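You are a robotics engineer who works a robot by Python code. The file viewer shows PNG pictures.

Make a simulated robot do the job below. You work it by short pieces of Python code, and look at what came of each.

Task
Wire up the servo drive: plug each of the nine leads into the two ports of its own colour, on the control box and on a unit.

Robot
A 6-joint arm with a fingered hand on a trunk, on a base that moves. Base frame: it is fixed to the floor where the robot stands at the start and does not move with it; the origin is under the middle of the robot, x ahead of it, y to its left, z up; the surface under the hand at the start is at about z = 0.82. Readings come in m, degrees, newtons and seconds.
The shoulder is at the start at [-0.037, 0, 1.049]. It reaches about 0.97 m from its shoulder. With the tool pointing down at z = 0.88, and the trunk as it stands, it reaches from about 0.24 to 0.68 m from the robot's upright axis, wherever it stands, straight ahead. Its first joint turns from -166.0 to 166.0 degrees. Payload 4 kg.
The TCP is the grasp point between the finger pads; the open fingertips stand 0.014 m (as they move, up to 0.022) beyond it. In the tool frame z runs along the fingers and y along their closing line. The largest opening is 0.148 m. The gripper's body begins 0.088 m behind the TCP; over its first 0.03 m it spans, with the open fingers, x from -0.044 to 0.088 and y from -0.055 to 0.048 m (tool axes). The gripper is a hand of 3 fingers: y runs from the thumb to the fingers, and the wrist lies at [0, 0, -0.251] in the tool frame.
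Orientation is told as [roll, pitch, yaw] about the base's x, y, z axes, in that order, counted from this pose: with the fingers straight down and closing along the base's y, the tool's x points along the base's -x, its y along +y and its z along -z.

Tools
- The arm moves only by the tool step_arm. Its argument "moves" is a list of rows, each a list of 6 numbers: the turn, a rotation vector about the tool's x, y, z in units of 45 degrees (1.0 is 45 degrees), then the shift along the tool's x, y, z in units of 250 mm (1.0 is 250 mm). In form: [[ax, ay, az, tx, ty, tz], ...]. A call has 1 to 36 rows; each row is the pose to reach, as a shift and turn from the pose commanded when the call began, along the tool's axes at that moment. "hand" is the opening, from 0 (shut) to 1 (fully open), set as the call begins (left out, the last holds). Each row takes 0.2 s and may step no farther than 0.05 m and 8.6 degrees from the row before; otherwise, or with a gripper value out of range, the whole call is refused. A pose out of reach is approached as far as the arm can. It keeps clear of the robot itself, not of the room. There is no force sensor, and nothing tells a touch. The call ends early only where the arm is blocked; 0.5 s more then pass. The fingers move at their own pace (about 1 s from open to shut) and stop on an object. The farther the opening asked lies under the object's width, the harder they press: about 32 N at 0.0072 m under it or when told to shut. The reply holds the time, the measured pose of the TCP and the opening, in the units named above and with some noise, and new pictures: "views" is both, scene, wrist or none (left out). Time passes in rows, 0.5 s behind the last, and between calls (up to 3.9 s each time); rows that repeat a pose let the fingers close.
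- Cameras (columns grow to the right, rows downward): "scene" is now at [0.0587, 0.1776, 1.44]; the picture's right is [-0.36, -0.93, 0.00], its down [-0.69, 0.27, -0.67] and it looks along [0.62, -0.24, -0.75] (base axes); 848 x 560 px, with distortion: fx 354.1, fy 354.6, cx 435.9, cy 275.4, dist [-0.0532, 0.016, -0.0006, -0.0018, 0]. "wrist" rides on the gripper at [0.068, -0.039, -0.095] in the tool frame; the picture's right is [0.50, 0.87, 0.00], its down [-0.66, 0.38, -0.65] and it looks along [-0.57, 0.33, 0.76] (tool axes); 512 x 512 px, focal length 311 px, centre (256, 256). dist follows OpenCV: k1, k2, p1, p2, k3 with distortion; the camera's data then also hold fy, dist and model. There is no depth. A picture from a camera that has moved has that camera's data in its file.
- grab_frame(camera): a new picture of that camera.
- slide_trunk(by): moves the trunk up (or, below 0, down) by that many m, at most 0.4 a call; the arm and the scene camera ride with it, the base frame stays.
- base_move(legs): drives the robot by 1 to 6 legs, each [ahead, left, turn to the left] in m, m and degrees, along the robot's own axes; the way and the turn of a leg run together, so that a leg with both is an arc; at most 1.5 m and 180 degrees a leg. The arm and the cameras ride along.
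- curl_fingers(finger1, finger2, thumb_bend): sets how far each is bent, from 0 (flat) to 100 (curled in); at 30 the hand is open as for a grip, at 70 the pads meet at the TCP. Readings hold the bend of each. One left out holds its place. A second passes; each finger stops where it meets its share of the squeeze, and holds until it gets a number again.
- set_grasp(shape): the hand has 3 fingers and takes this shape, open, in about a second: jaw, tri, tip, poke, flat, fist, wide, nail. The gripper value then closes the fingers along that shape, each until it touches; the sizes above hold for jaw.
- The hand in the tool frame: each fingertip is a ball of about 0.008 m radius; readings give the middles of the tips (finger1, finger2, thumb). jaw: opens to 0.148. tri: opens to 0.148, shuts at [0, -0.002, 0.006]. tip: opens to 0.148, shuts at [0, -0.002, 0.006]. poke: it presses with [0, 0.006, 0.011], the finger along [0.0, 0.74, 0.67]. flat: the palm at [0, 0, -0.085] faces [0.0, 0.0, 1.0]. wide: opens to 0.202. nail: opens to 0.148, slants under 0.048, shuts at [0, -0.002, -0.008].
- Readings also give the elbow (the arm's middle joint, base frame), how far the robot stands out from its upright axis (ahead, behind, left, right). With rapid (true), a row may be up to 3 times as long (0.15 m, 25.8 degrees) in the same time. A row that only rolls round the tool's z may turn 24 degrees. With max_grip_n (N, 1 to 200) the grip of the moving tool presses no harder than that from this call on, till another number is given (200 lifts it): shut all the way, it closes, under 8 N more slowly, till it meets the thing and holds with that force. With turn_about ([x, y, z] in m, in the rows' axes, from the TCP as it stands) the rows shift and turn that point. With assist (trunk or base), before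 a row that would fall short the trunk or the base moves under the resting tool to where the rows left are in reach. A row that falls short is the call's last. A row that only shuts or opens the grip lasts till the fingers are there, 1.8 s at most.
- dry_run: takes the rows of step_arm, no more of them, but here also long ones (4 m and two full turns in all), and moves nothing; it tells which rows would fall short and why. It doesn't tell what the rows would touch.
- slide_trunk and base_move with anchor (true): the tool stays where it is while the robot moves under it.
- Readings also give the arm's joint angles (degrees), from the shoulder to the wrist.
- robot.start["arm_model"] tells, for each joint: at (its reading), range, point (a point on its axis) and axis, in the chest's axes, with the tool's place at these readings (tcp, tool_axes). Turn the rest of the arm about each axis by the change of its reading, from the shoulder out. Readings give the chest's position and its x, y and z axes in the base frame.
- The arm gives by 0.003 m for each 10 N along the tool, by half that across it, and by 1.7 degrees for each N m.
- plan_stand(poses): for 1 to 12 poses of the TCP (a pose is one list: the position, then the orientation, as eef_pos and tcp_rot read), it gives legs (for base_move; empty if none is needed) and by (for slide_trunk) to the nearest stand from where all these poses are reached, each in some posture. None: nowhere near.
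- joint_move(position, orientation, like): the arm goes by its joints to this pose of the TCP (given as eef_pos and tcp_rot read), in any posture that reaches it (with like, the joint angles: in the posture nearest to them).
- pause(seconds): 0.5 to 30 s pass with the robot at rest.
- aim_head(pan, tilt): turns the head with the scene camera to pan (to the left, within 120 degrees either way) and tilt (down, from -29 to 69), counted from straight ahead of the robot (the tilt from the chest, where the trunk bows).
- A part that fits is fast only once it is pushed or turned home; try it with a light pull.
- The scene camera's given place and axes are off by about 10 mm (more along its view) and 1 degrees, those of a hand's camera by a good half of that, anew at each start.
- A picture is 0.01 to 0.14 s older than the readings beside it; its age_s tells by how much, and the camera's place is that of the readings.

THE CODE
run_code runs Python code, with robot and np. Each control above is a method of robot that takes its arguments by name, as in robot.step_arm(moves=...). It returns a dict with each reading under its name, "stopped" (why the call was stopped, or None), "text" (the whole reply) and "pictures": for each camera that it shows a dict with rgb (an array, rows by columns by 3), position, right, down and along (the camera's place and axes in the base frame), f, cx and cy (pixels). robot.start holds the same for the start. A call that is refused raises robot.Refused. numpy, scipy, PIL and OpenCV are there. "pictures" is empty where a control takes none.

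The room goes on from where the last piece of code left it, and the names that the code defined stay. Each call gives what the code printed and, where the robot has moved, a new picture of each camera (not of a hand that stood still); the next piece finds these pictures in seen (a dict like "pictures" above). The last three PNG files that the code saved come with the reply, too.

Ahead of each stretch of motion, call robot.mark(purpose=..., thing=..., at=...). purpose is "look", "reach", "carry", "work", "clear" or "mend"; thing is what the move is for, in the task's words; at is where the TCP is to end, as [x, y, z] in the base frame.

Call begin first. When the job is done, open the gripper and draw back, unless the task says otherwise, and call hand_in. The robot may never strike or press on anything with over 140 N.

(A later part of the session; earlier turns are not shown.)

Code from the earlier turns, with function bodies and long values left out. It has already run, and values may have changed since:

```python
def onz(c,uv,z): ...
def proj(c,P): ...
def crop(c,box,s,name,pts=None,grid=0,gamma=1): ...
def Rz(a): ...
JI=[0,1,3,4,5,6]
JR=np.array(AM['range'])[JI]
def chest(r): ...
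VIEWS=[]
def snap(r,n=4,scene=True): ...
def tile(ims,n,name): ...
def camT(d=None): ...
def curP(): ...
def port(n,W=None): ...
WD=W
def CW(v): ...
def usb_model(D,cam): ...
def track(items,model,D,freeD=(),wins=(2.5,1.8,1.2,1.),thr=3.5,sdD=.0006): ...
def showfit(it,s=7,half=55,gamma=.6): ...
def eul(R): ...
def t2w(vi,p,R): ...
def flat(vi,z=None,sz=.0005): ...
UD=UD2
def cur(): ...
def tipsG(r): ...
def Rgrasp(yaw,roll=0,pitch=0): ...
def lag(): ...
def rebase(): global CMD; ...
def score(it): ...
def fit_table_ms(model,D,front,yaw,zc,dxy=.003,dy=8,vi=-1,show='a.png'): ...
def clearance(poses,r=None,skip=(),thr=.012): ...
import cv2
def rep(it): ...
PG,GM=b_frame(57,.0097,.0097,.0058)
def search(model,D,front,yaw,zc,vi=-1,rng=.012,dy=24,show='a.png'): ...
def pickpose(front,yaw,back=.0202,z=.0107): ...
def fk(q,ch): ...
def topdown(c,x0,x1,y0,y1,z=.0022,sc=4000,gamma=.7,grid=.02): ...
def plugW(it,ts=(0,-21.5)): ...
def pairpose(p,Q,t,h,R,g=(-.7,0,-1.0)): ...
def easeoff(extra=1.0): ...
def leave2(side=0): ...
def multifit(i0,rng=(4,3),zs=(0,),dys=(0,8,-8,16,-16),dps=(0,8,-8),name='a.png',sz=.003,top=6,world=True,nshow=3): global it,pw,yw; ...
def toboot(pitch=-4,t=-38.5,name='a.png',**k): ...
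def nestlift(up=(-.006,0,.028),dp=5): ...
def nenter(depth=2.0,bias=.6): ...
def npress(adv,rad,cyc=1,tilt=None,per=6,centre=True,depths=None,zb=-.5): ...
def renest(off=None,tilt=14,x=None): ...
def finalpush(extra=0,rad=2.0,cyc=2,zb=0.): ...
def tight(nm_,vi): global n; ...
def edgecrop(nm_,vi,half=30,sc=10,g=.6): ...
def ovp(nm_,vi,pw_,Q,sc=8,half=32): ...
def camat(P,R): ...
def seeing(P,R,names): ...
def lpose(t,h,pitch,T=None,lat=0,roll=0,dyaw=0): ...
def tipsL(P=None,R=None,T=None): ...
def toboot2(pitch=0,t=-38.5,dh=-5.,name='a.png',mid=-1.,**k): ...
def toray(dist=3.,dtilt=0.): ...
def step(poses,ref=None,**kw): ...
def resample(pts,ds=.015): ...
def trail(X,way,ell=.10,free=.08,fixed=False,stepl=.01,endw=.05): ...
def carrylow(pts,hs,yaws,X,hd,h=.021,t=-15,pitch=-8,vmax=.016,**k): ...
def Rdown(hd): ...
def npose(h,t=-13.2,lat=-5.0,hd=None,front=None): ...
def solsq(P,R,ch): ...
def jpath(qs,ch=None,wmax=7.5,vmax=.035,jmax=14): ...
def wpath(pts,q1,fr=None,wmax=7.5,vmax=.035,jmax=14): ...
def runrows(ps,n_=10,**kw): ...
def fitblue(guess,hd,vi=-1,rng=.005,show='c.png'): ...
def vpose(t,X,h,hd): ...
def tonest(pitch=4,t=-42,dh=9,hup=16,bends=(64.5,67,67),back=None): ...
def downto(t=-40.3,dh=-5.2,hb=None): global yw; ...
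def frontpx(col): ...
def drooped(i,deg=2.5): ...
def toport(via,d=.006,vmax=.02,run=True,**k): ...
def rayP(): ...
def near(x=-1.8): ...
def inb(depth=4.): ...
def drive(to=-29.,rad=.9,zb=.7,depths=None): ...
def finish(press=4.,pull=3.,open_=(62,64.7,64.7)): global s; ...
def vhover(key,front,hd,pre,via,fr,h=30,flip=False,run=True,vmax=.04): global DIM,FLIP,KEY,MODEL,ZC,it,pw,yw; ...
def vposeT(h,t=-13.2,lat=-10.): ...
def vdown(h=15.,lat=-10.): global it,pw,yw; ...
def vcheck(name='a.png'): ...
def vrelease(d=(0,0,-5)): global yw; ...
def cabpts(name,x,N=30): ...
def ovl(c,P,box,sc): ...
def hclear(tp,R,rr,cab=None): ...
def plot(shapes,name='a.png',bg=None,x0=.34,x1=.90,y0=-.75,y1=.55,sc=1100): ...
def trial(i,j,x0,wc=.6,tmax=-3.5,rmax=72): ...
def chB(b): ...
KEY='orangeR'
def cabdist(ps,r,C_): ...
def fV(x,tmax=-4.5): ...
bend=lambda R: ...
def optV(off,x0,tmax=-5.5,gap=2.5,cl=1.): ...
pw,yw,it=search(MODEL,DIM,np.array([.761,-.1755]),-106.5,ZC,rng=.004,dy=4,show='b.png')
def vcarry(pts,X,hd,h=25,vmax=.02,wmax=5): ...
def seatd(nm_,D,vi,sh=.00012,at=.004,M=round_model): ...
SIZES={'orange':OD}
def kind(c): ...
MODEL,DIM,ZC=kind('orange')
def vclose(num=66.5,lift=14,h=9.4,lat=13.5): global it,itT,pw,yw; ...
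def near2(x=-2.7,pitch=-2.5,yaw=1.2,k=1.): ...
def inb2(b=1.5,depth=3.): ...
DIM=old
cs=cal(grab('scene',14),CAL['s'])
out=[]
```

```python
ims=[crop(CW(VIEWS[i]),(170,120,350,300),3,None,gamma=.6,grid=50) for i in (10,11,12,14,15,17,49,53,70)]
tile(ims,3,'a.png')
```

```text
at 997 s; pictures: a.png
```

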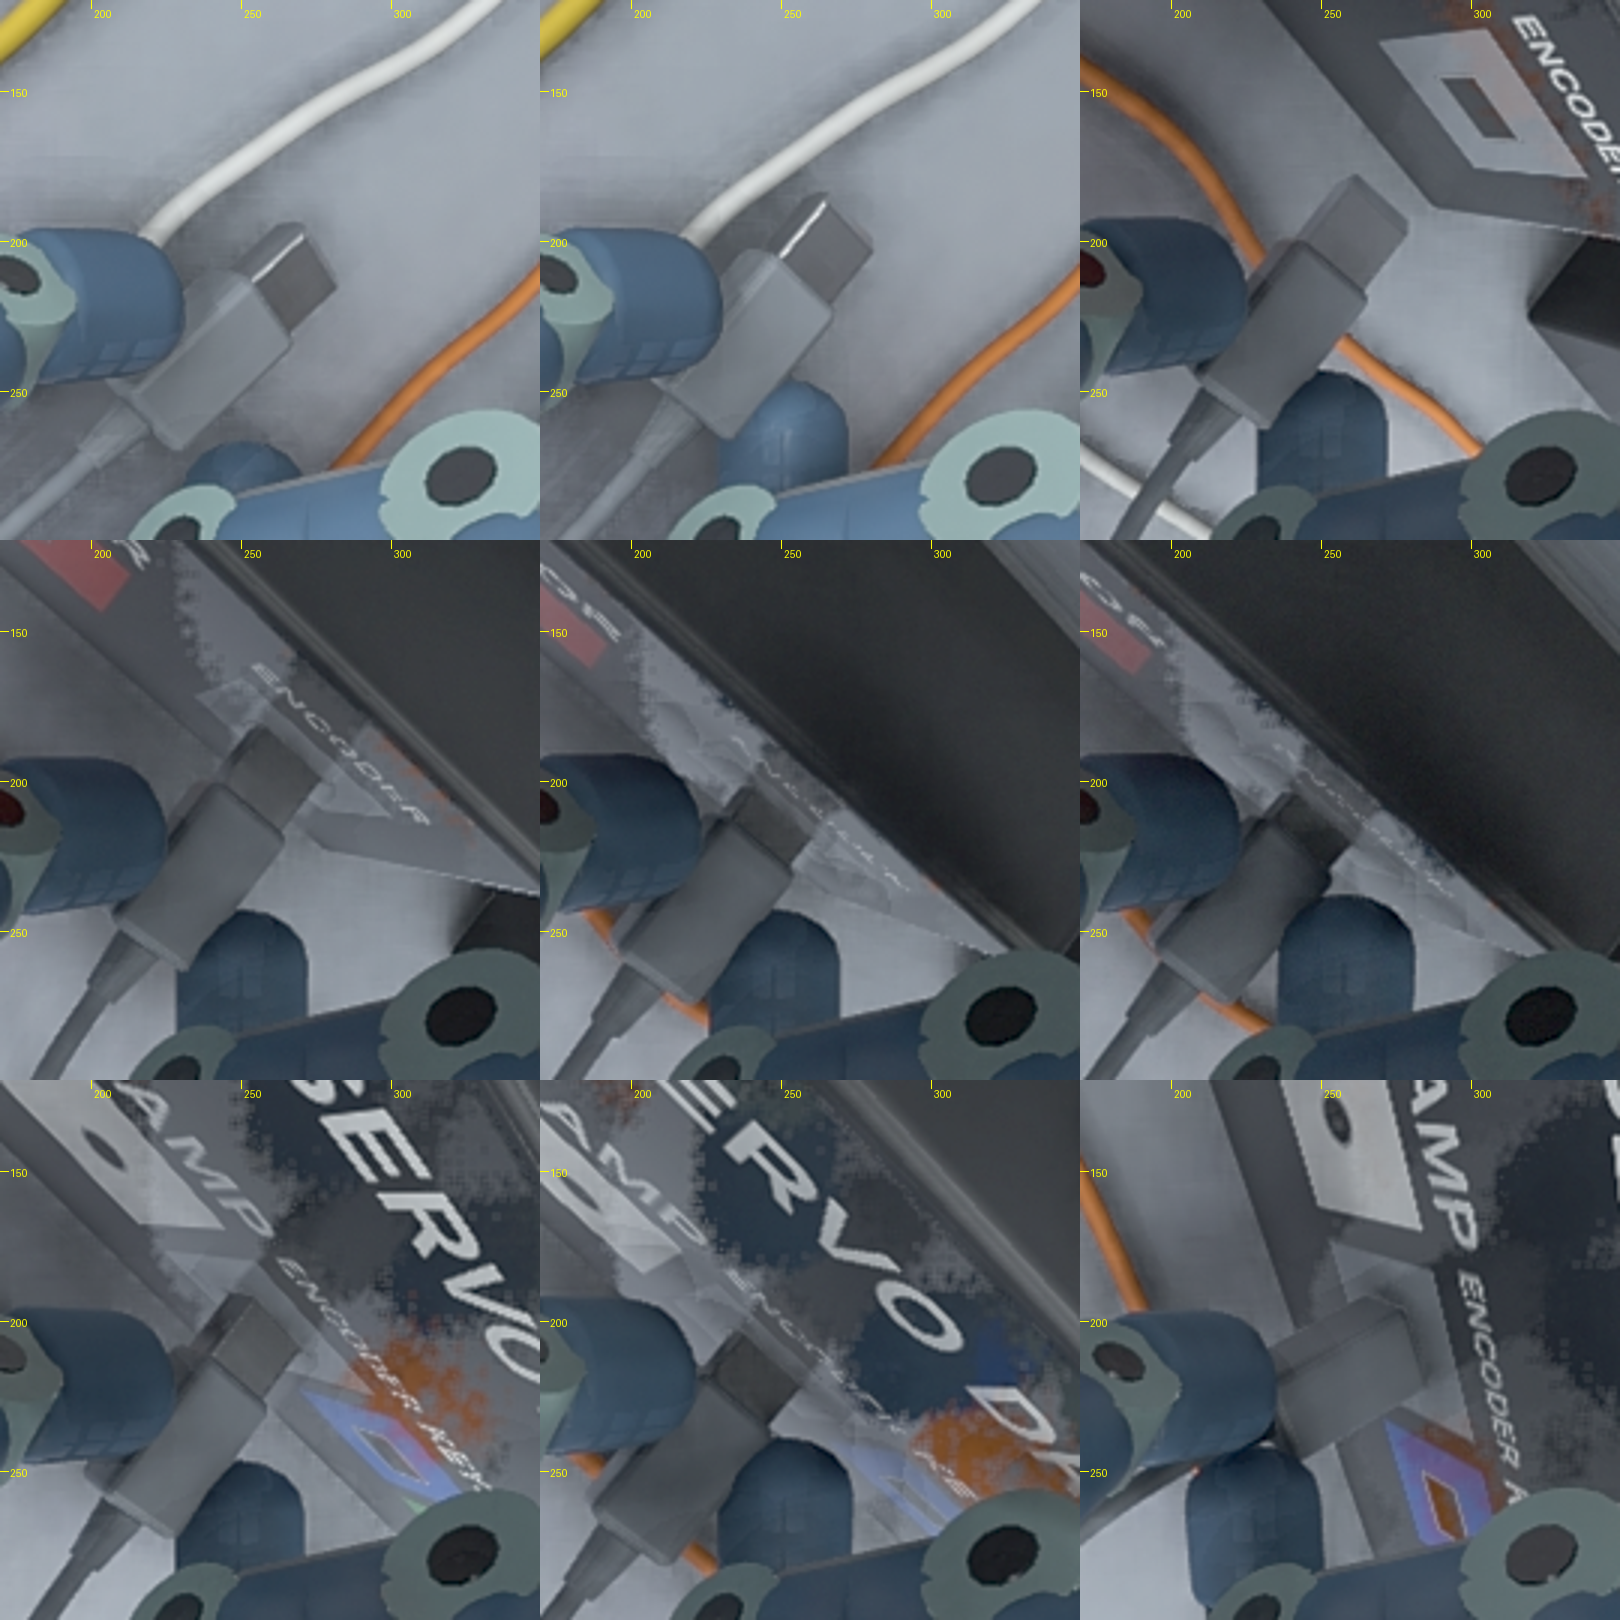

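```python
print(JR);ch=chest(VIEWS[-1]['r']);print(VIEWS[-1]['r']['joint angles'])
f=np.array([.561,-.1068]);hd=-77.4
for pt in (0,10,20,30):
    P=pickpose(f,hd,.019,.010)[0];R=Rgrasp(hd,0,pt);print(pt,[q.round(0).tolist() for q in solsq(P,R,ch)])
XB=resample([(.557,-.09),(.551,-.075),(.54,-.04),(.535,0),(.533,.04),(.528,.08),(.537,.14),(.545,.22),(.555,.28),(.577,.33),(.598,.38),(.618,.42),(.633,.446)])
print(len(XB)*.015)
o=trail(XB,[(.575,-.17),(.60,-.26),(.64,-.33),(.70,-.32),(.76,-.29),(.81,-.279)],ell=.11,free=.07)
print([round(a) for a,_ in o],[X[-1].round(3) for _,X in o])
o2=trail(XB,[(.585,-.17),(.63,-.25),(.70,-.285),(.81,-.279)],ell=.11,free=.07)
print([round(a) for a,_ in o2],[X[-1].round(3) for _,X in o2])
plot([XB,o[2][1],o[-1][1],o2[-1][1]],'a.png',bg=cs,x0=.42,x1=.88,y0=-.45,y1=.5,sc=1400)
```

```text
[[-164.  164.]
 [ -84.  118.]
 [   2.  147.]
 [-164.  164.]
 [-115.  115.]
 [-172.  172.]]
[18.3, 61.6, 0.0, 78.8, -27.5, -51.7, 73.8]
0 [[-32.0, 57.0, 78.0, -59.0, 77.0, -155.0], [-32.0, 57.0, 78.0, 121.0, -77.0, 25.0]]
10 [[-33.0, 63.0, 73.0, -64.0, 86.0, -152.0], [-33.0, 63.0, 73.0, 116.0, -86.0, 28.0]]
20 [[-34.0, 69.0, 68.0, -68.0, 95.0, -152.0], [-34.0, 69.0, 68.0, 112.0, -95.0, 28.0]]
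30 [[-35.0, 76.0, 61.0, -73.0, 104.0, -152.0], [-35.0, 76.0, 61.0, 107.0, -104.0, 28.0]]
0.57
[-86, -85, -79, -60, -44, -40] [array([0.603, 0.386]), array([0.588, 0.299]), array([0.585, 0.226]), array([0.584, 0.218]), array([0.584, 0.216]), array([0.584, 0.206])]
[-84, -79, -66, -47] [array([0.603, 0.386]), array([0.589, 0.306]), array([0.586, 0.258]), array([0.585, 0.219])]
at 997 s; pictures: a.png
```

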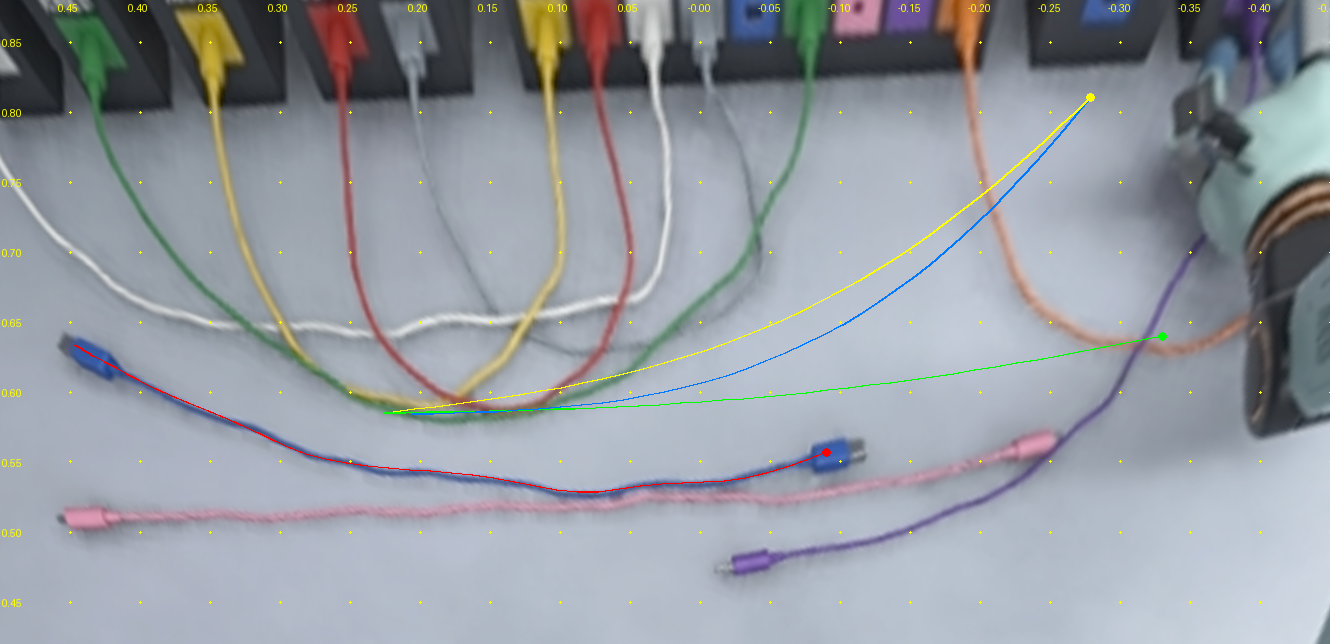

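```python
ways=[[(.55,-.17),(.545,-.26),(.56,-.34),(.63,-.355),(.72,-.31),(.81,-.279)],
[(.535,-.17),(.525,-.27),(.55,-.36),(.63,-.37),(.72,-.315),(.81,-.279)],
[(.56,-.17),(.57,-.30),(.60,-.40),(.66,-.39),(.73,-.32),(.81,-.279)]]
S=[]
for w in ways:
    o=trail(XB,w,ell=.09,free=.07);print([round(a) for a,_ in o],[X[-1].round(3).tolist() for _,X in o]);S+=[o[2][1],o[-1][1]]
plot(S,'a.png',bg=cs,x0=.42,x1=.88,y0=-.45,y1=.5,sc=1400)
```

```text
[-91, -93, -89, -69, -39, -33] [[0.605, 0.385], [0.588, 0.298], [0.58, 0.219], [0.578, 0.195], [0.578, 0.195], [0.577, 0.186]]
[-94, -95, -89, -67, -32, -29] [[0.605, 0.384], [0.586, 0.286], [0.575, 0.198], [0.572, 0.178], [0.572, 0.178], [0.572, 0.173]]
[-89, -89, -84, -63, -13, -16] [[0.605, 0.385], [0.585, 0.259], [0.579, 0.159], [0.579, 0.155], [0.579, 0.156], [0.579, 0.155]]
at 997 s; pictures: a.png
```

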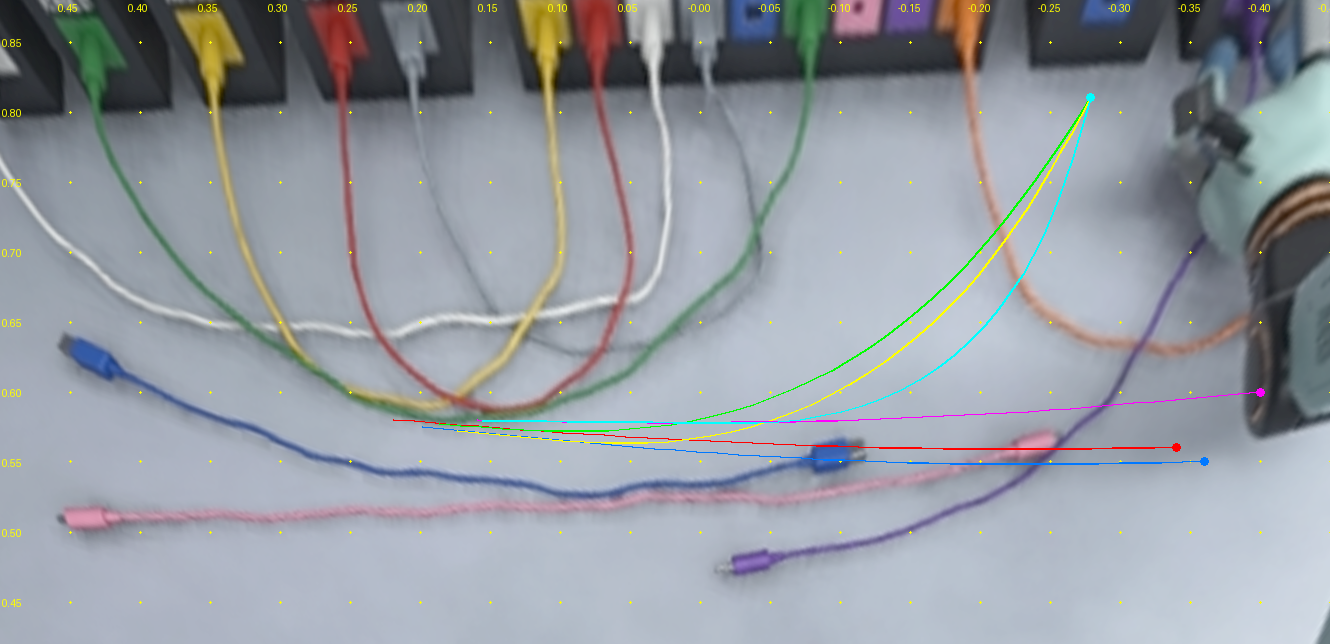

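```python
def pairG(vi=-1): return GM@(np.array(VIEWS[vi]['r']['fingertips'])[1:].mean(0)-PG)*1000
def phover(key,front,hd,pre,via,fr,t=-19.5,h=27,pitch=2,run=True,vmax=.04):
    global KEY,MODEL,DIM,ZC,pw,yw,it
    KEY=key;MODEL,DIM,ZC=kind(key[:-1]);pw=np.r_[front,WD['zt']+ZC];yw=hd;g=pairG()*[1,0,1]
    P1,R1=pairpose(pw,Rz(hd),t,h,Rgrasp(hd,0,pitch),g=g);S=[q for q in solsq(P1,R1,chest(VIEWS[-1]['r'])) if q[4]<0];assert S,'no posture'
    ps,Q=wpath(list(pre)+list(via)+[P1+[0,0,.02],P1],S[0],fr=fr+[.98,1],vmax=vmax);o=clearance(ps)
    if not run: return ps,Q
    assert all(v[0]>-.002 for v in o.values())
    robot.mark(purpose='reach',thing=key[:-1]+' lead plug',at=[float(x) for x in P1-[0,0,(h-8.4)/1000]])
    runrows(ps,n_=10);pw,yw,it=search(MODEL,DIM,pw[:2],yw,ZC,rng=.010,dy=12);rep(it)
print(pairG())
pre=[p for p,_ in leave2(0)]
ps,Q=phover('blueR',(.561,-.1068),-77.4,pre,[(.70,-.30,.935),(.59,-.15,.91)],[0,0,.04,.3,.8],run=False)
for (P,R),q in zip(ps,Q): print((P*1000).round(0),eul(R@GM.T).round(0),q.round(0))
```

```text
[-2.6481 -0.1449 -4.7203]
16 rows; q min [-33.  40.  79. -28. -80.  25.] max [ 19.  60. 115. 120. -51.  74.]
clearance mm: {'Upurple': (6.3, 'f2tip', 0)}
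[ 803. -374.  870.] [ -3. -22.   4.] [ 18.  60.  80. -28. -51.  74.]
[ 793. -375.  895.] [ -3. -22.   4.] [ 19.  56.  84. -27. -52.  74.]
[ 768. -373.  919.] [  0. -22.  -3.] [ 17.  50.  94. -18. -53.  71.]
[ 740. -351.  929.] [  3. -22. -11.] [ 13.  46. 103.  -5. -56.  67.]
[ 716. -320.  934.] [  4. -21. -16.] [  7.  42. 109.   8. -58.  62.]
[ 692. -291.  935.] [  4. -20. -22.] [  1.  40. 113.  21. -61.  58.]
[ 670. -264.  933.] [  4. -20. -28.] [ -6.  40. 115.  35. -63.  53.]
[ 649. -237.  930.] [  3. -19. -34.] [-12.  40. 115.  49. -66.  49.]
[ 629. -209.  925.] [  2. -18. -40.] [-18.  41. 112.  62. -69.  44.]
[ 610. -182.  918.] [  2. -17. -47.] [-24.  43. 108.  76. -71.  40.]
[ 594. -157.  912.] [  2. -15. -54.] [-28.  45. 103.  88. -74.  36.]
[ 579. -131.  904.] [  2. -12. -61.] [-31.  47.  97.  98. -76.  32.]
[ 565. -105.  893.] [  2.  -8. -67.] [-33.  49.  91. 108. -77.  29.]
[558. -91. 877.] [  1.  -4. -73.] [-33.  51.  84. 116. -79.  26.]
[557. -90. 860.] [  0.  -2. -76.] [-32.  54.  80. 119. -80.  25.]
[557. -90. 853.] [ -0.  -2. -77.] [-32.  55.  79. 120. -80.  25.]
at 997 s; pictures: none, as the robot has not moved
```

```python
robot.mark(purpose='clear',thing='purple lead plug',at=[float(x) for x in pre[-1]])
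ACTIVE=[];phover('blueR',(.561,-.1068),-77.4,pre,[(.70,-.30,.93),(.59,-.15,.90)],[0,0,.04,.3,.8],pitch=-3)
```

```text
16 rows; q min [-32.  40.  80. -28. -75.  23.] max [ 19.  60. 115. 123. -51.  74.]
clearance mm: {'Upurple': (6.3, 'f2tip', 0)}
miss [-0.7 -0.5 -3.7] [-0.2  0.1  0.2] [-31.1, 52.7, 0.0, 81.3, 122.5, -75.4, 23.5] fingers [62.0, 64.0, 64.0] 0.0218 [[19.900000000000002, 11.4, 6.6], [-16.5, 9.799999999999999, 7.8], [-0.2, -20.0, 6.4]]
found [ 0.5553 -0.1042  0.8265] -79.2 off guess [-5.7  2.6] -1.8 scores [50, 50, 47, 47, 43] med 0.19
657 G [ 13.6  -4.3 -21.8] [ 0.2 -2.8 -2.1] n 64 sc 50 med 0.19 f1,f2,th in plug [[4.2, 4.6, 44.5], [-13.1, -12.9, 17.6], [-15.9, 21.0, 17.7]]
at 1000 s; pictures: scene, wrist, a.png
```

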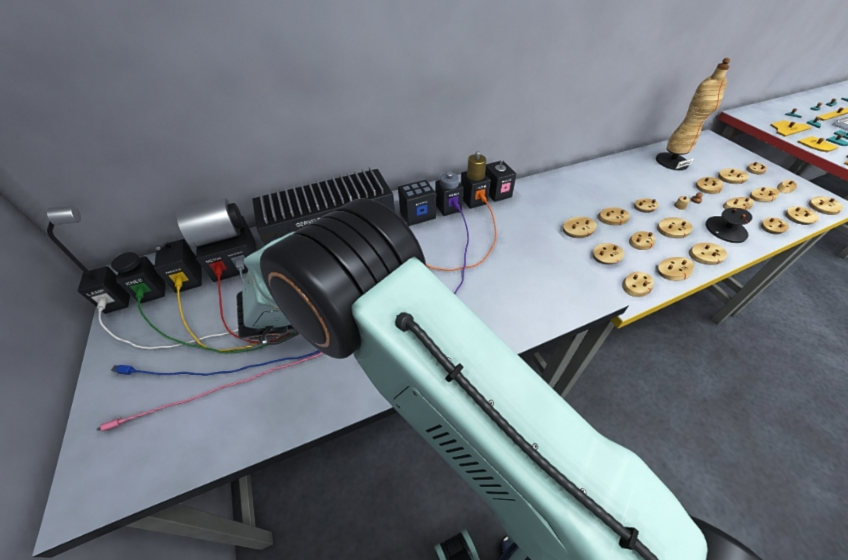

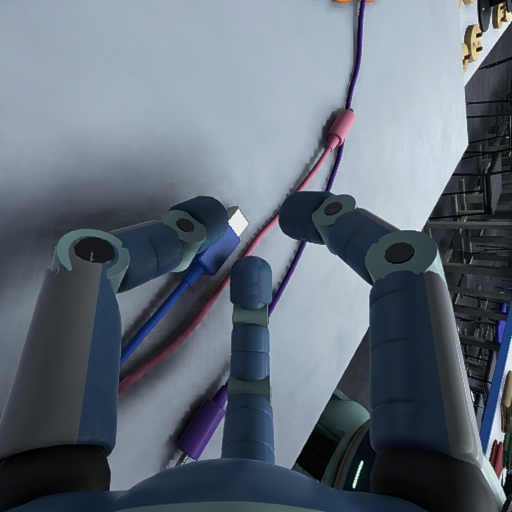

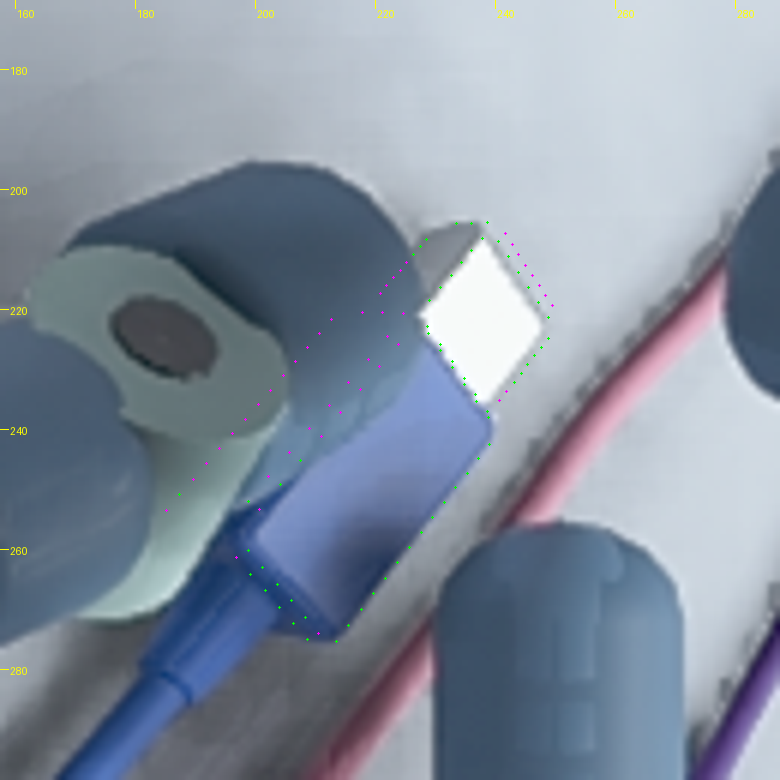

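```python
for vi in range(640,658):
    r=VIEWS[vi]['r'];p,B=fk(np.array(r['joint angles'])[JI],chest(r));print(vi,((np.array(r['eef_pos'])-p)*1000).round(1),end='; ')
it0=it
multifit(it0,rng=(4,4),zs=(-4,-2,0,2),dys=(0,3,-3),dps=(0,),sz=.004)
```

```text
640 [-1.5  0.5 -0.3]; 641 [-1.1  1.2 -0.4]; 642 [-0.7  1.1 -0.5]; 643 [-0.6 -1.1  0.4]; 644 [-0.5 -1.   0.3]; 645 [-1.4 -0.  -0.1]; 646 [-1.4  1.3 -0.5]; 647 [-1.8 -0.1 -0.6]; 648 [-2.1  0.6 -0.6]; 649 [-1.3 -0.9 -1.3]; 650 [-1.3  1.   1.6]; 651 [-1.   0.5 -1. ]; 652 [-0.9  0.6 -1.2]; 653 [ 1.1  0.5 -1.4]; 654 [-0.5  0.4 -0.3]; 655 [0.6 0.7 0.8]; 656 [0.5 0.8 0.3]; 657 [0.3 1.  0.9]; 56 0.25 axis [[554.4, -105.3, 3.0], [550.8, -87.6, 3.6], [547.3, -71.0, 4.2]] [  4.6   1.9 -78.1] tips h [50.  23.1 23.2]
53 0.18 axis [[553.9, -105.6, 2.1], [549.6, -88.1, 1.8], [545.6, -71.6, 1.5]] [  4.2  -1.  -76.3] tips h [50.  23.1 23.2]
49 0.18 axis [[553.4, -104.6, 2.9], [551.0, -86.8, 4.1], [548.7, -70.0, 5.2]] [ -3.7   3.8 -82.2] tips h [50.  23.1 23.2]
657 G [ 14.5  -5.3 -24.2] [ 4.8 -0.9 -1. ] n 74 sc 56 med 0.25 f1,f2,th in plug [[1.9, 9.3, 46.5], [-14.8, -10.0, 20.4], [-17.0, 23.8, 17.8]]
at 1000 s; pictures: a.png
```

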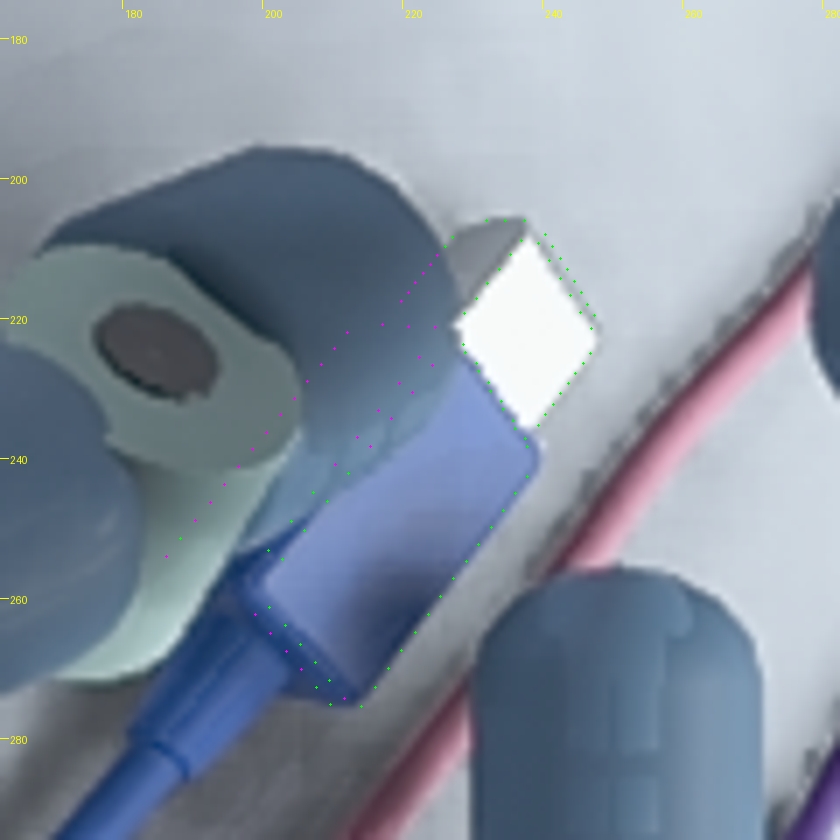

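```python
c0=np.array([.556,-.095,.8265]);L_=[]
for vi in range(430,658):
    c=CW(VIEWS[vi]);d=c0-c['position']
    if d@c['along']<.05: continue
    u=proj(c,c0)
    if 30<u[0]<480 and 30<u[1]<480 and np.linalg.norm(d)<.22: L_.append((vi,round(np.linalg.norm(d)*1000),u.round(0).tolist()))
print(L_); print(SIZES)
```

```text
[(440, 167, [91.0, 432.0]), (441, 159, [92.0, 464.0]), (442, 159, [92.0, 463.0]), (443, 155, [95.0, 472.0]), (444, 158, [229.0, 229.0]), (445, 157, [227.0, 231.0]), (446, 156, [227.0, 230.0]), (447, 165, [253.0, 204.0]), (448, 165, [254.0, 204.0]), (449, 163, [256.0, 200.0]), (450, 164, [253.0, 201.0]), (451, 185, [218.0, 207.0]), (533, 157, [244.0, 209.0]), (617, 152, [249.0, 180.0]), (618, 145, [240.0, 200.0]), (619, 143, [239.0, 198.0]), (620, 174, [236.0, 201.0]), (621, 174, [234.0, 200.0]), (622, 168, [251.0, 196.0]), (623, 168, [250.0, 196.0]), (624, 185, [209.0, 203.0]), (657, 160, [215.0, 238.0])]
{'orange': {'L': 0.0265, 'R': 0.00627, 'c': 0.00075, 'r': 0.00272, 'l': 0.0087, 't': 0.0015, 'b': 0.0042, 'e': 0.0027, 'k': 0.7, 'round': 1}}
at 1000 s; pictures: none, as the robot has not moved
```

```python
ims=[]
for vi in (440,441,444,533,617,618,620,624,657):
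    c=CW(VIEWS[vi]);u=proj(c,c0);ims.append(crop(c,(u[0]-65,max(0,min(382,u[1]-65)),u[0]+65,max(0,min(382,u[1]-65))+130),4,None,gamma=.6,grid=50))
tile(ims,3,'a.png')
```

```text
at 1000 s; pictures: a.png
```

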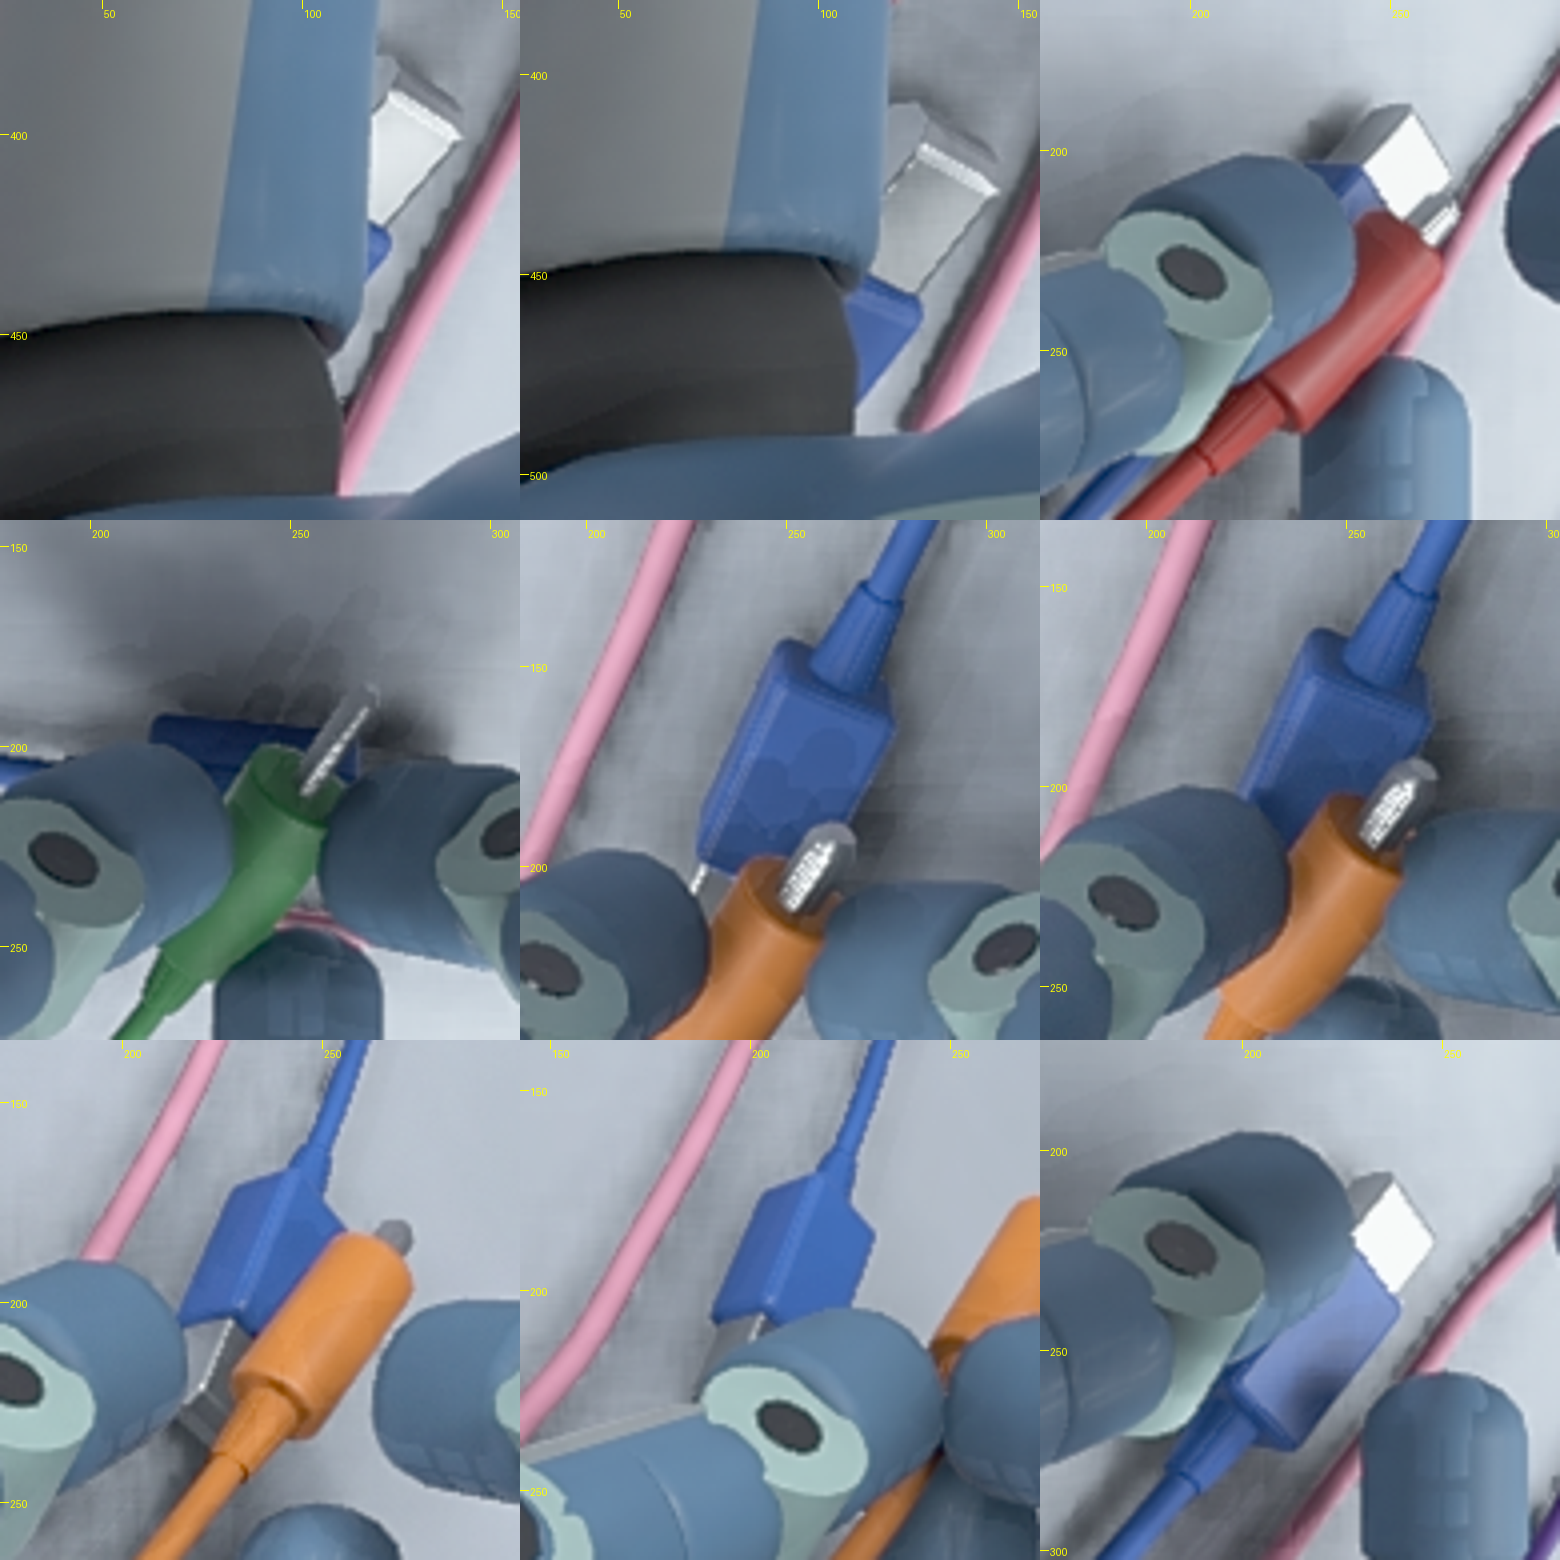

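```python
vi=657;fl=flat(vi,WD['zt']+UD['H']/2,.0003)
i=dict(vi=vi,p=it0['p'].copy(),R=it0['R'].copy(),prior=lambda q,S:np.r_[fl(q,S)*2])
D1=dict(UD,L=.0254,l=.0123);D1=track([i],usb_model,D1,freeD=('L','l','w','W','h'),wins=(2.5,1.8,1.2,1.),sdD=.0005)
print({k:round(float(v)*1000,2) for k,v in D1.items()},score(i),np.median(abs(i['e'])));rep(i);plugW(i,(0,-20))
DIM=D1;showfit(i,s=9,half=50).save('a.png')
```

```text
{'L': 25.07, 'W': 14.79, 'H': 11.08, 'c': 0.79, 'l': 11.92, 'w': 10.86, 'h': 7.16, 't': 1.26, 'u': 0.33} 63.78204694319622 0.11046221034136826
657 G [ 13.5  -4.  -21.8] [ 0.2 -2.8 -1.4] n 71 sc 64 med 0.11 f1,f2,th in plug [[4.3, 4.3, 44.5], [-13.2, -13.0, 17.6], [-15.6, 20.9, 17.7]]
axis [[555.5, -104.1, 5.5], [551.6, -84.5, 5.5]] [ -0.    0.  -78.6] tips h [50.  23.1 23.2]
at 1000 s; pictures: a.png
```

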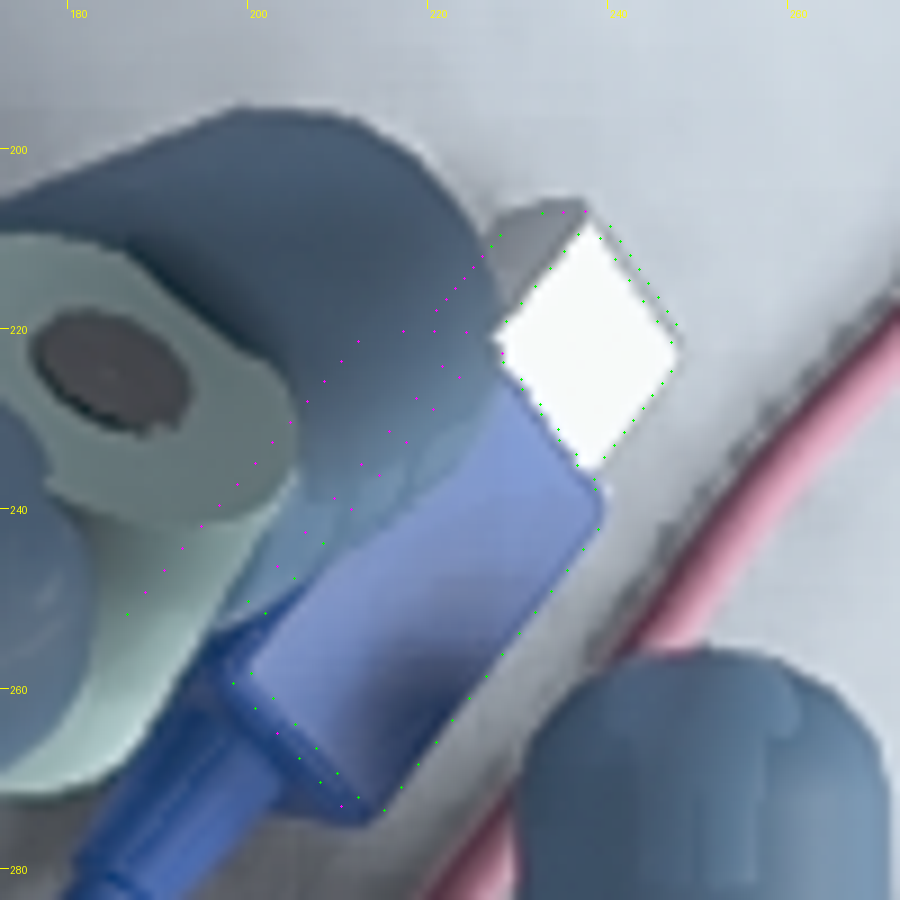

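```python
UB=dict(D1,w=.0113,h=.0074,l=.0123);it=i;pw,Rw=t2w(657,it['p'],it['R']);yw=eul(Rw)[2];c=CW(VIEWS[657])
for u in [(200,305),(218,287),(232,270),(243,255),(258,233),(275,213)]:
    print((Rw.T@(onz(c,u,WD['zt']+.002)-pw)*1000).round(1))
```

```text
[-37.5 -17.3  -3.5]
[-23.8 -19.7  -3.5]
[-11.1 -20.5  -3.5]
[  0.2 -20.4  -3.5]
[ 17.3 -19.7  -3.5]
[ 36.4 -21.   -3.5]
at 1000 s; pictures: none, as the robot has not moved
```

```python
DIM=UB
def pairL():
    tp,tR=cur();T=tp+np.array(VIEWS[-1]['r']['fingertips'])@tR.T;return ((T-np.r_[pw[:2],WD['zt']])@Rz(yw)*1000)
def pdown(pts,n_=10,turn=True):
    """pair's middle through (t,left,h) of the lying plug, one row each"""
    rebase();m=pairL()[1:].mean(0);P,R=curP();a=eul(R@GM.T);R1=Rgrasp(yw,0,-a[1]) if turn else R;g=GM.T@pairG()/1000;M0=P+R@g
    ps=[(M0+Rz(yw)@(np.array(q)-m)/1000-R1@g,R1) for q in pts];clearance(ps)
    r=step(ps);snap(r,n_,False);print(pairL().round(1).tolist(),r['bend'])
print(pairL().round(1))
pdown([(-16,2.6,21),(-18,.6,17),(-19,.6,13.6),(-19,2.2,11.4),(-19,4.3,9.5),(-19,5.3,8.3)])
pw,yw,it=fit_table_ms(MODEL,DIM,pw[:2]+Rz(yw)[:2,1]*.003,yw,ZC,dxy=.0015,dy=5,show='a.png');rep(it);print(pairL().round(1))
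```

```text
[[  4.4   4.3  50. ]
 [-13.1 -13.   23.1]
 [-15.6  20.9  23.2]]
clearance mm: {'table': (0.2, 'f2tip', 5)}
[[0.8, 4.6, 38.4], [-17.1, -12.4, 11.5], [-18.7, 21.6, 11.5]] [62.0, 64.0, 64.0]
on table [ 0.5573 -0.1064  0.8266] -76.8 scores [44, 46, 52, 35, 69, 51, 59] sd [0.11 0.12] 0.4
658 G [19.3 -3.1 -9.8] [ 0.4 -2.8  1.8] n 90 sc 69 med 0.25 f1,f2,th in plug [[-1.8, 3.5, 32.8], [-20.2, -12.9, 6.0], [-20.7, 21.0, 5.9]]
[[ -1.8   3.3  38.4]
 [-20.2 -13.   11.5]
 [-20.8  21.   11.5]]
at 1002 s; pictures: scene, wrist, a.png
```

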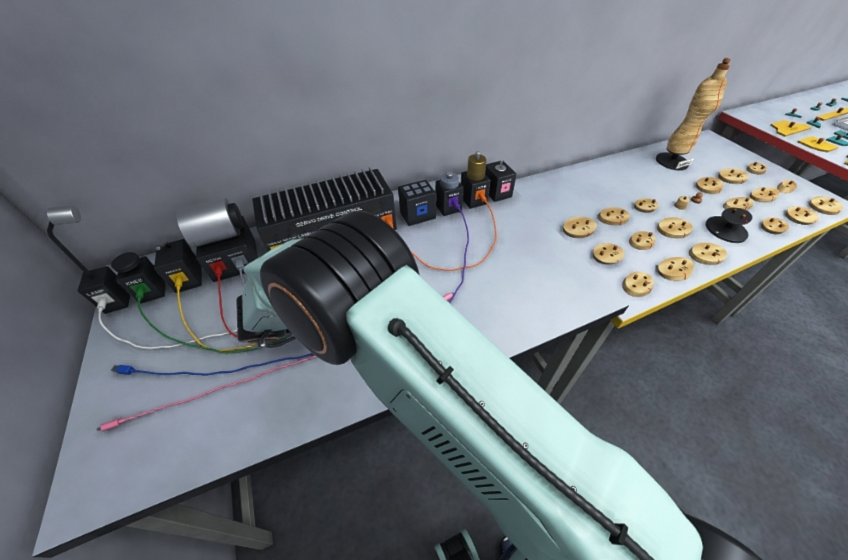

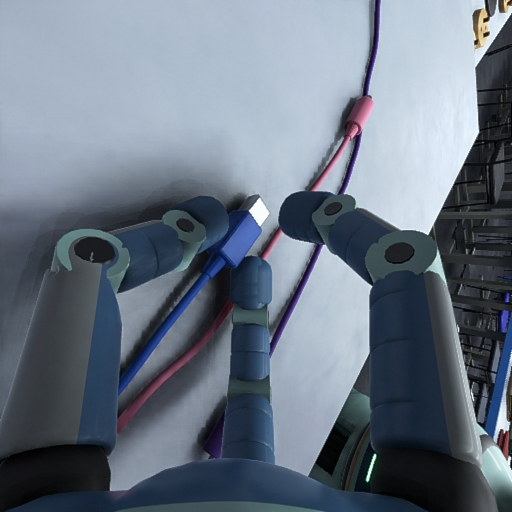

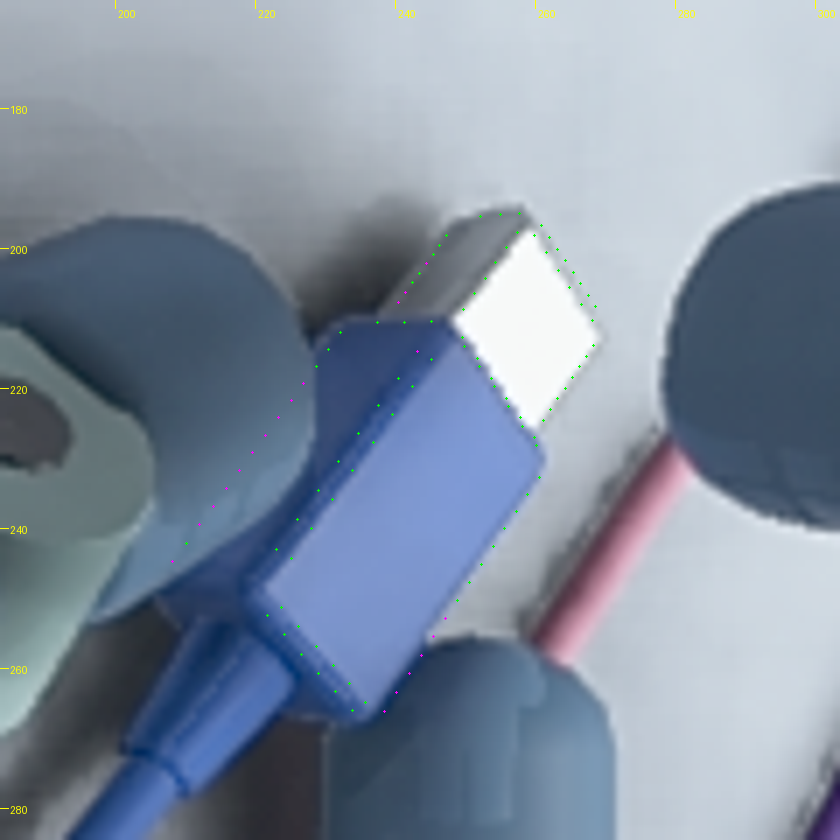

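```python
for vi in (657,658):
    r=VIEWS[vi]['r'];p,B=fk(np.array(r['joint angles'])[JI],chest(r));print(vi,np.array(r['eef_pos'])*1000,(p*1000).round(1),r['joint angles'],r['tcp_rot'])
print(lag())
# hand's true shift from fixed marks: pink lead, purple lead, pink plug
def linepts(vi,col,rows,xr):
    im=cv2.GaussianBlur(VIEWS[vi]['w']['rgb'].astype('f4'),(0,0),.6);out=[]
    for y in rows:
        s=im[y,xr[0]:xr[1]];k=(s[:,0]-s[:,1]) if col=='pink' else (s[:,2]-s[:,1]);k=np.maximum(0,k-.5*k.max());out.append((xr[0]+(k*np.arange(len(k))).sum()/k.sum(),y))
    return out
for vi,rows in ((657,(10,30,50,70,90)),(658,(5,25,45,65))):
    c=CW(VIEWS[vi]);print(vi,[(onz(c,u,WD['zt']+.002)*1000).round(1)[:2].tolist() for u in linepts(vi,'purple',rows,(335,395))])
for vi,rows in ((657,(160,175,250,340,360)),(658,(150,170,185,350,380))):
    c=CW(VIEWS[vi]);print(vi,[(onz(c,u,WD['zt']+.002)*1000).round(1)[:2].tolist() for y in rows for u in linepts(vi,'pink',[y],(240,345) if y<300 else (125,228))])
tile([crop(CW(VIEWS[v]),(100,60,400,420),3,None,gamma=.6,grid=50) for v in (657,658)],2,'a.png')
```

```text
657 [555.7 -89.  858.1] [555.4 -90.  857.2] [-31.1, 52.7, 0.0, 81.3, 122.5, -75.4, 23.5] [35.0, 44.6, 147.6]
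658 [556.  -84.  843.4] [554.9 -84.6 844.1] [-31.3, 55.1, 0.0, 78.6, 123.7, -76.4, 24.0] [35.0, 44.5, 146.1]
[-0.5 -1.2  3.2]
657 [[626.0, -312.8], [613.8, -303.8], [601.3, -295.9], [589.4, -284.9], [578.7, -269.6]]
658 [[618.7, -313.7], [606.7, -306.3], [594.8, -297.3], [584.1, -283.7]]
657 [[549.1, -206.3], [545.6, -189.5], [534.8, -114.3], [524.5, -52.3], [525.7, -38.5]]
658 [[547.8, -211.3], [543.6, -189.3], [541.1, -173.1], [523.6, -47.5], [525.9, -28.7]]
at 1002 s; pictures: a.png
```

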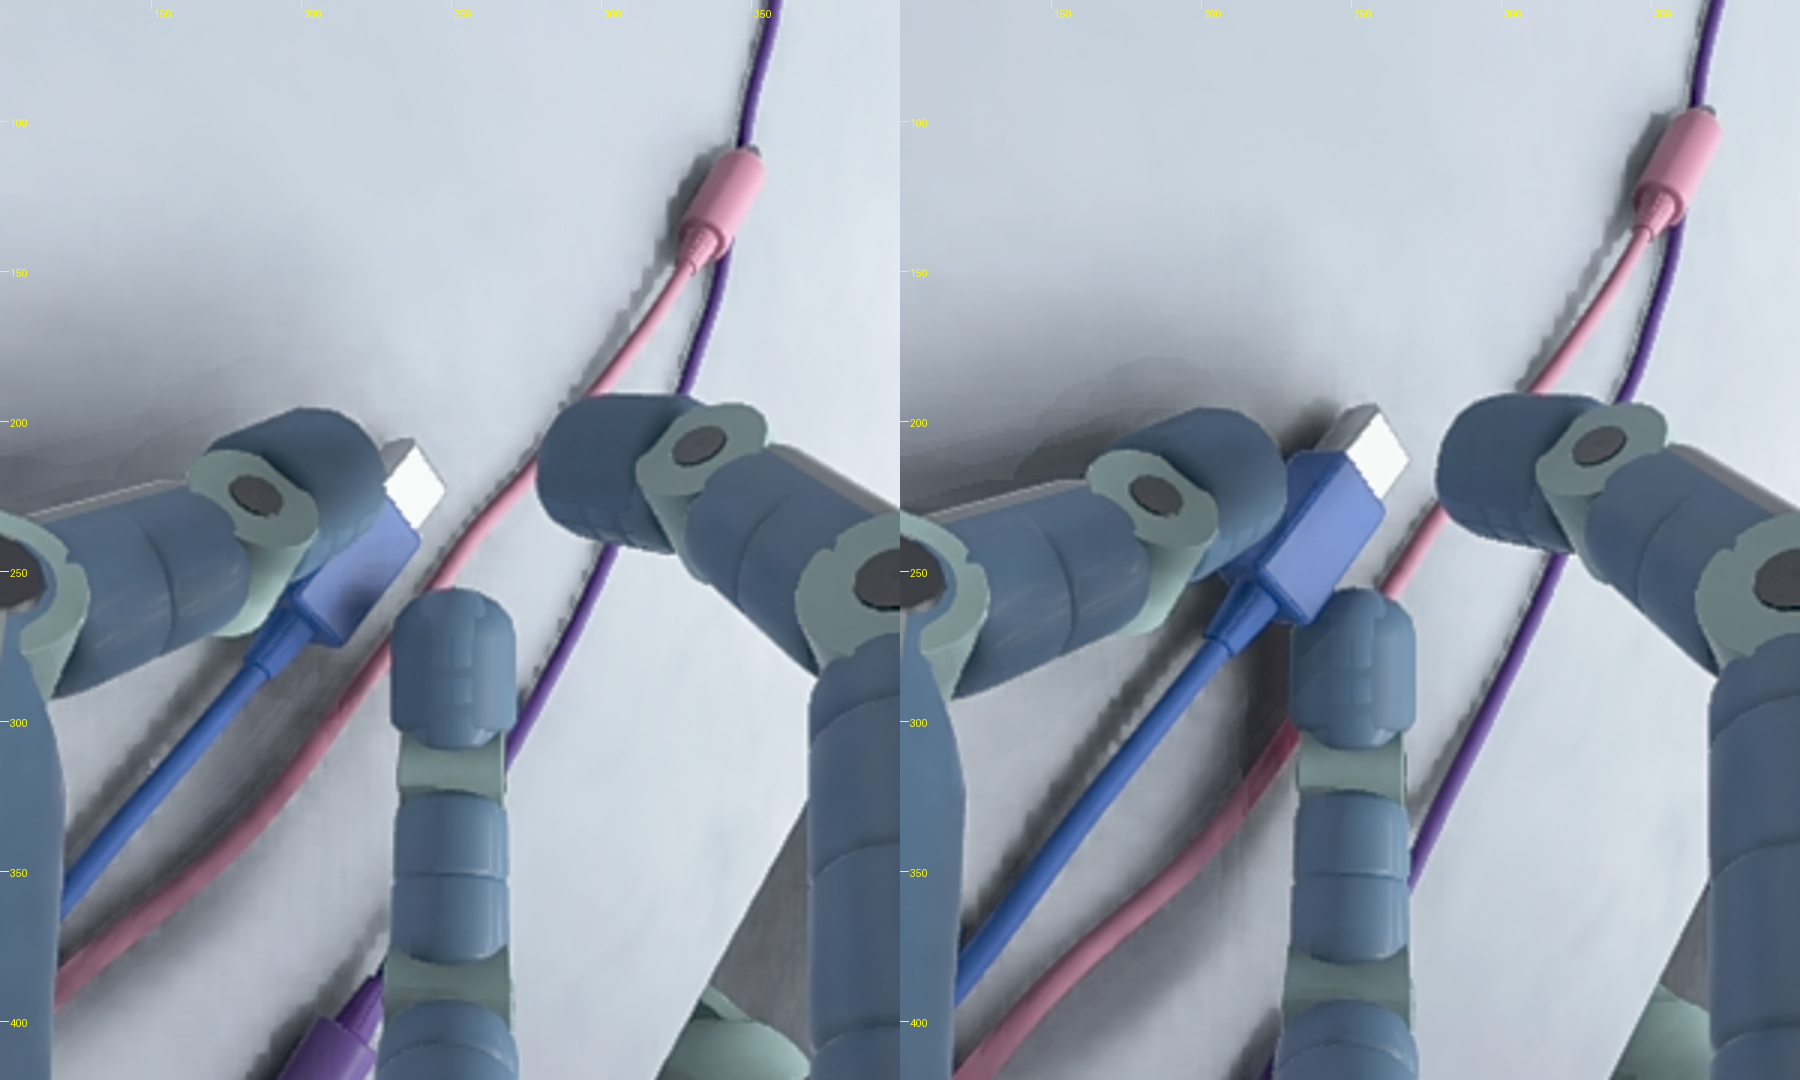

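```python
T8=np.array(VIEWS[658]['r']['fingertips'])
def pr8(q,S,fl=flat(658)): return np.r_[fl(q,S),(((T8[1]-q)@S)[1]+.0153)/.0004]
def pr7(q,S,fl=flat(657,WD['zt']+UD['H']/2,.0015)): return fl(q,S)
ct=camT();u=it['p']-ct['position'];u/=np.linalg.norm(u)
i8=dict(vi=658,p=it['p']-u*.0035,R=it['R'].copy(),prior=pr8);i7=dict(vi=657,p=i['p'].copy(),R=i['R'].copy(),prior=pr7)
D2=track([i7,i8],usb_model,UB,freeD=('L','l','w','W','h','H','t'),wins=(2.5,1.8,1.2,1.),sdD=.0005)
print({k:round(float(v)*1000,2) for k,v in D2.items()});rep(i7);rep(i8)
DIM=D2;showfit(i8,s=9,half=50).save('a.png')
```

```text
{'L': 24.91, 'W': 14.04, 'H': 11.73, 'c': 0.79, 'l': 12.09, 'w': 10.88, 'h': 7.41, 't': 1.41, 'u': 0.33}
657 G [ 13.3  -4.  -21.8] [ 0.3 -2.9 -0.6] n 73 sc 64 med 0.13 f1,f2,th in plug [[4.7, 4.4, 44.5], [-13.1, -12.7, 17.7], [-15.1, 21.2, 17.7]]
658 G [17.5 -1.4 -7.5] [ 0.6 -2.4  0.5] n 92 sc 77 med 0.14 f1,f2,th in plug [[-0.4, 1.8, 30.5], [-18.3, -15.1, 3.6], [-19.6, 18.8, 3.4]]
at 1002 s; pictures: a.png
```

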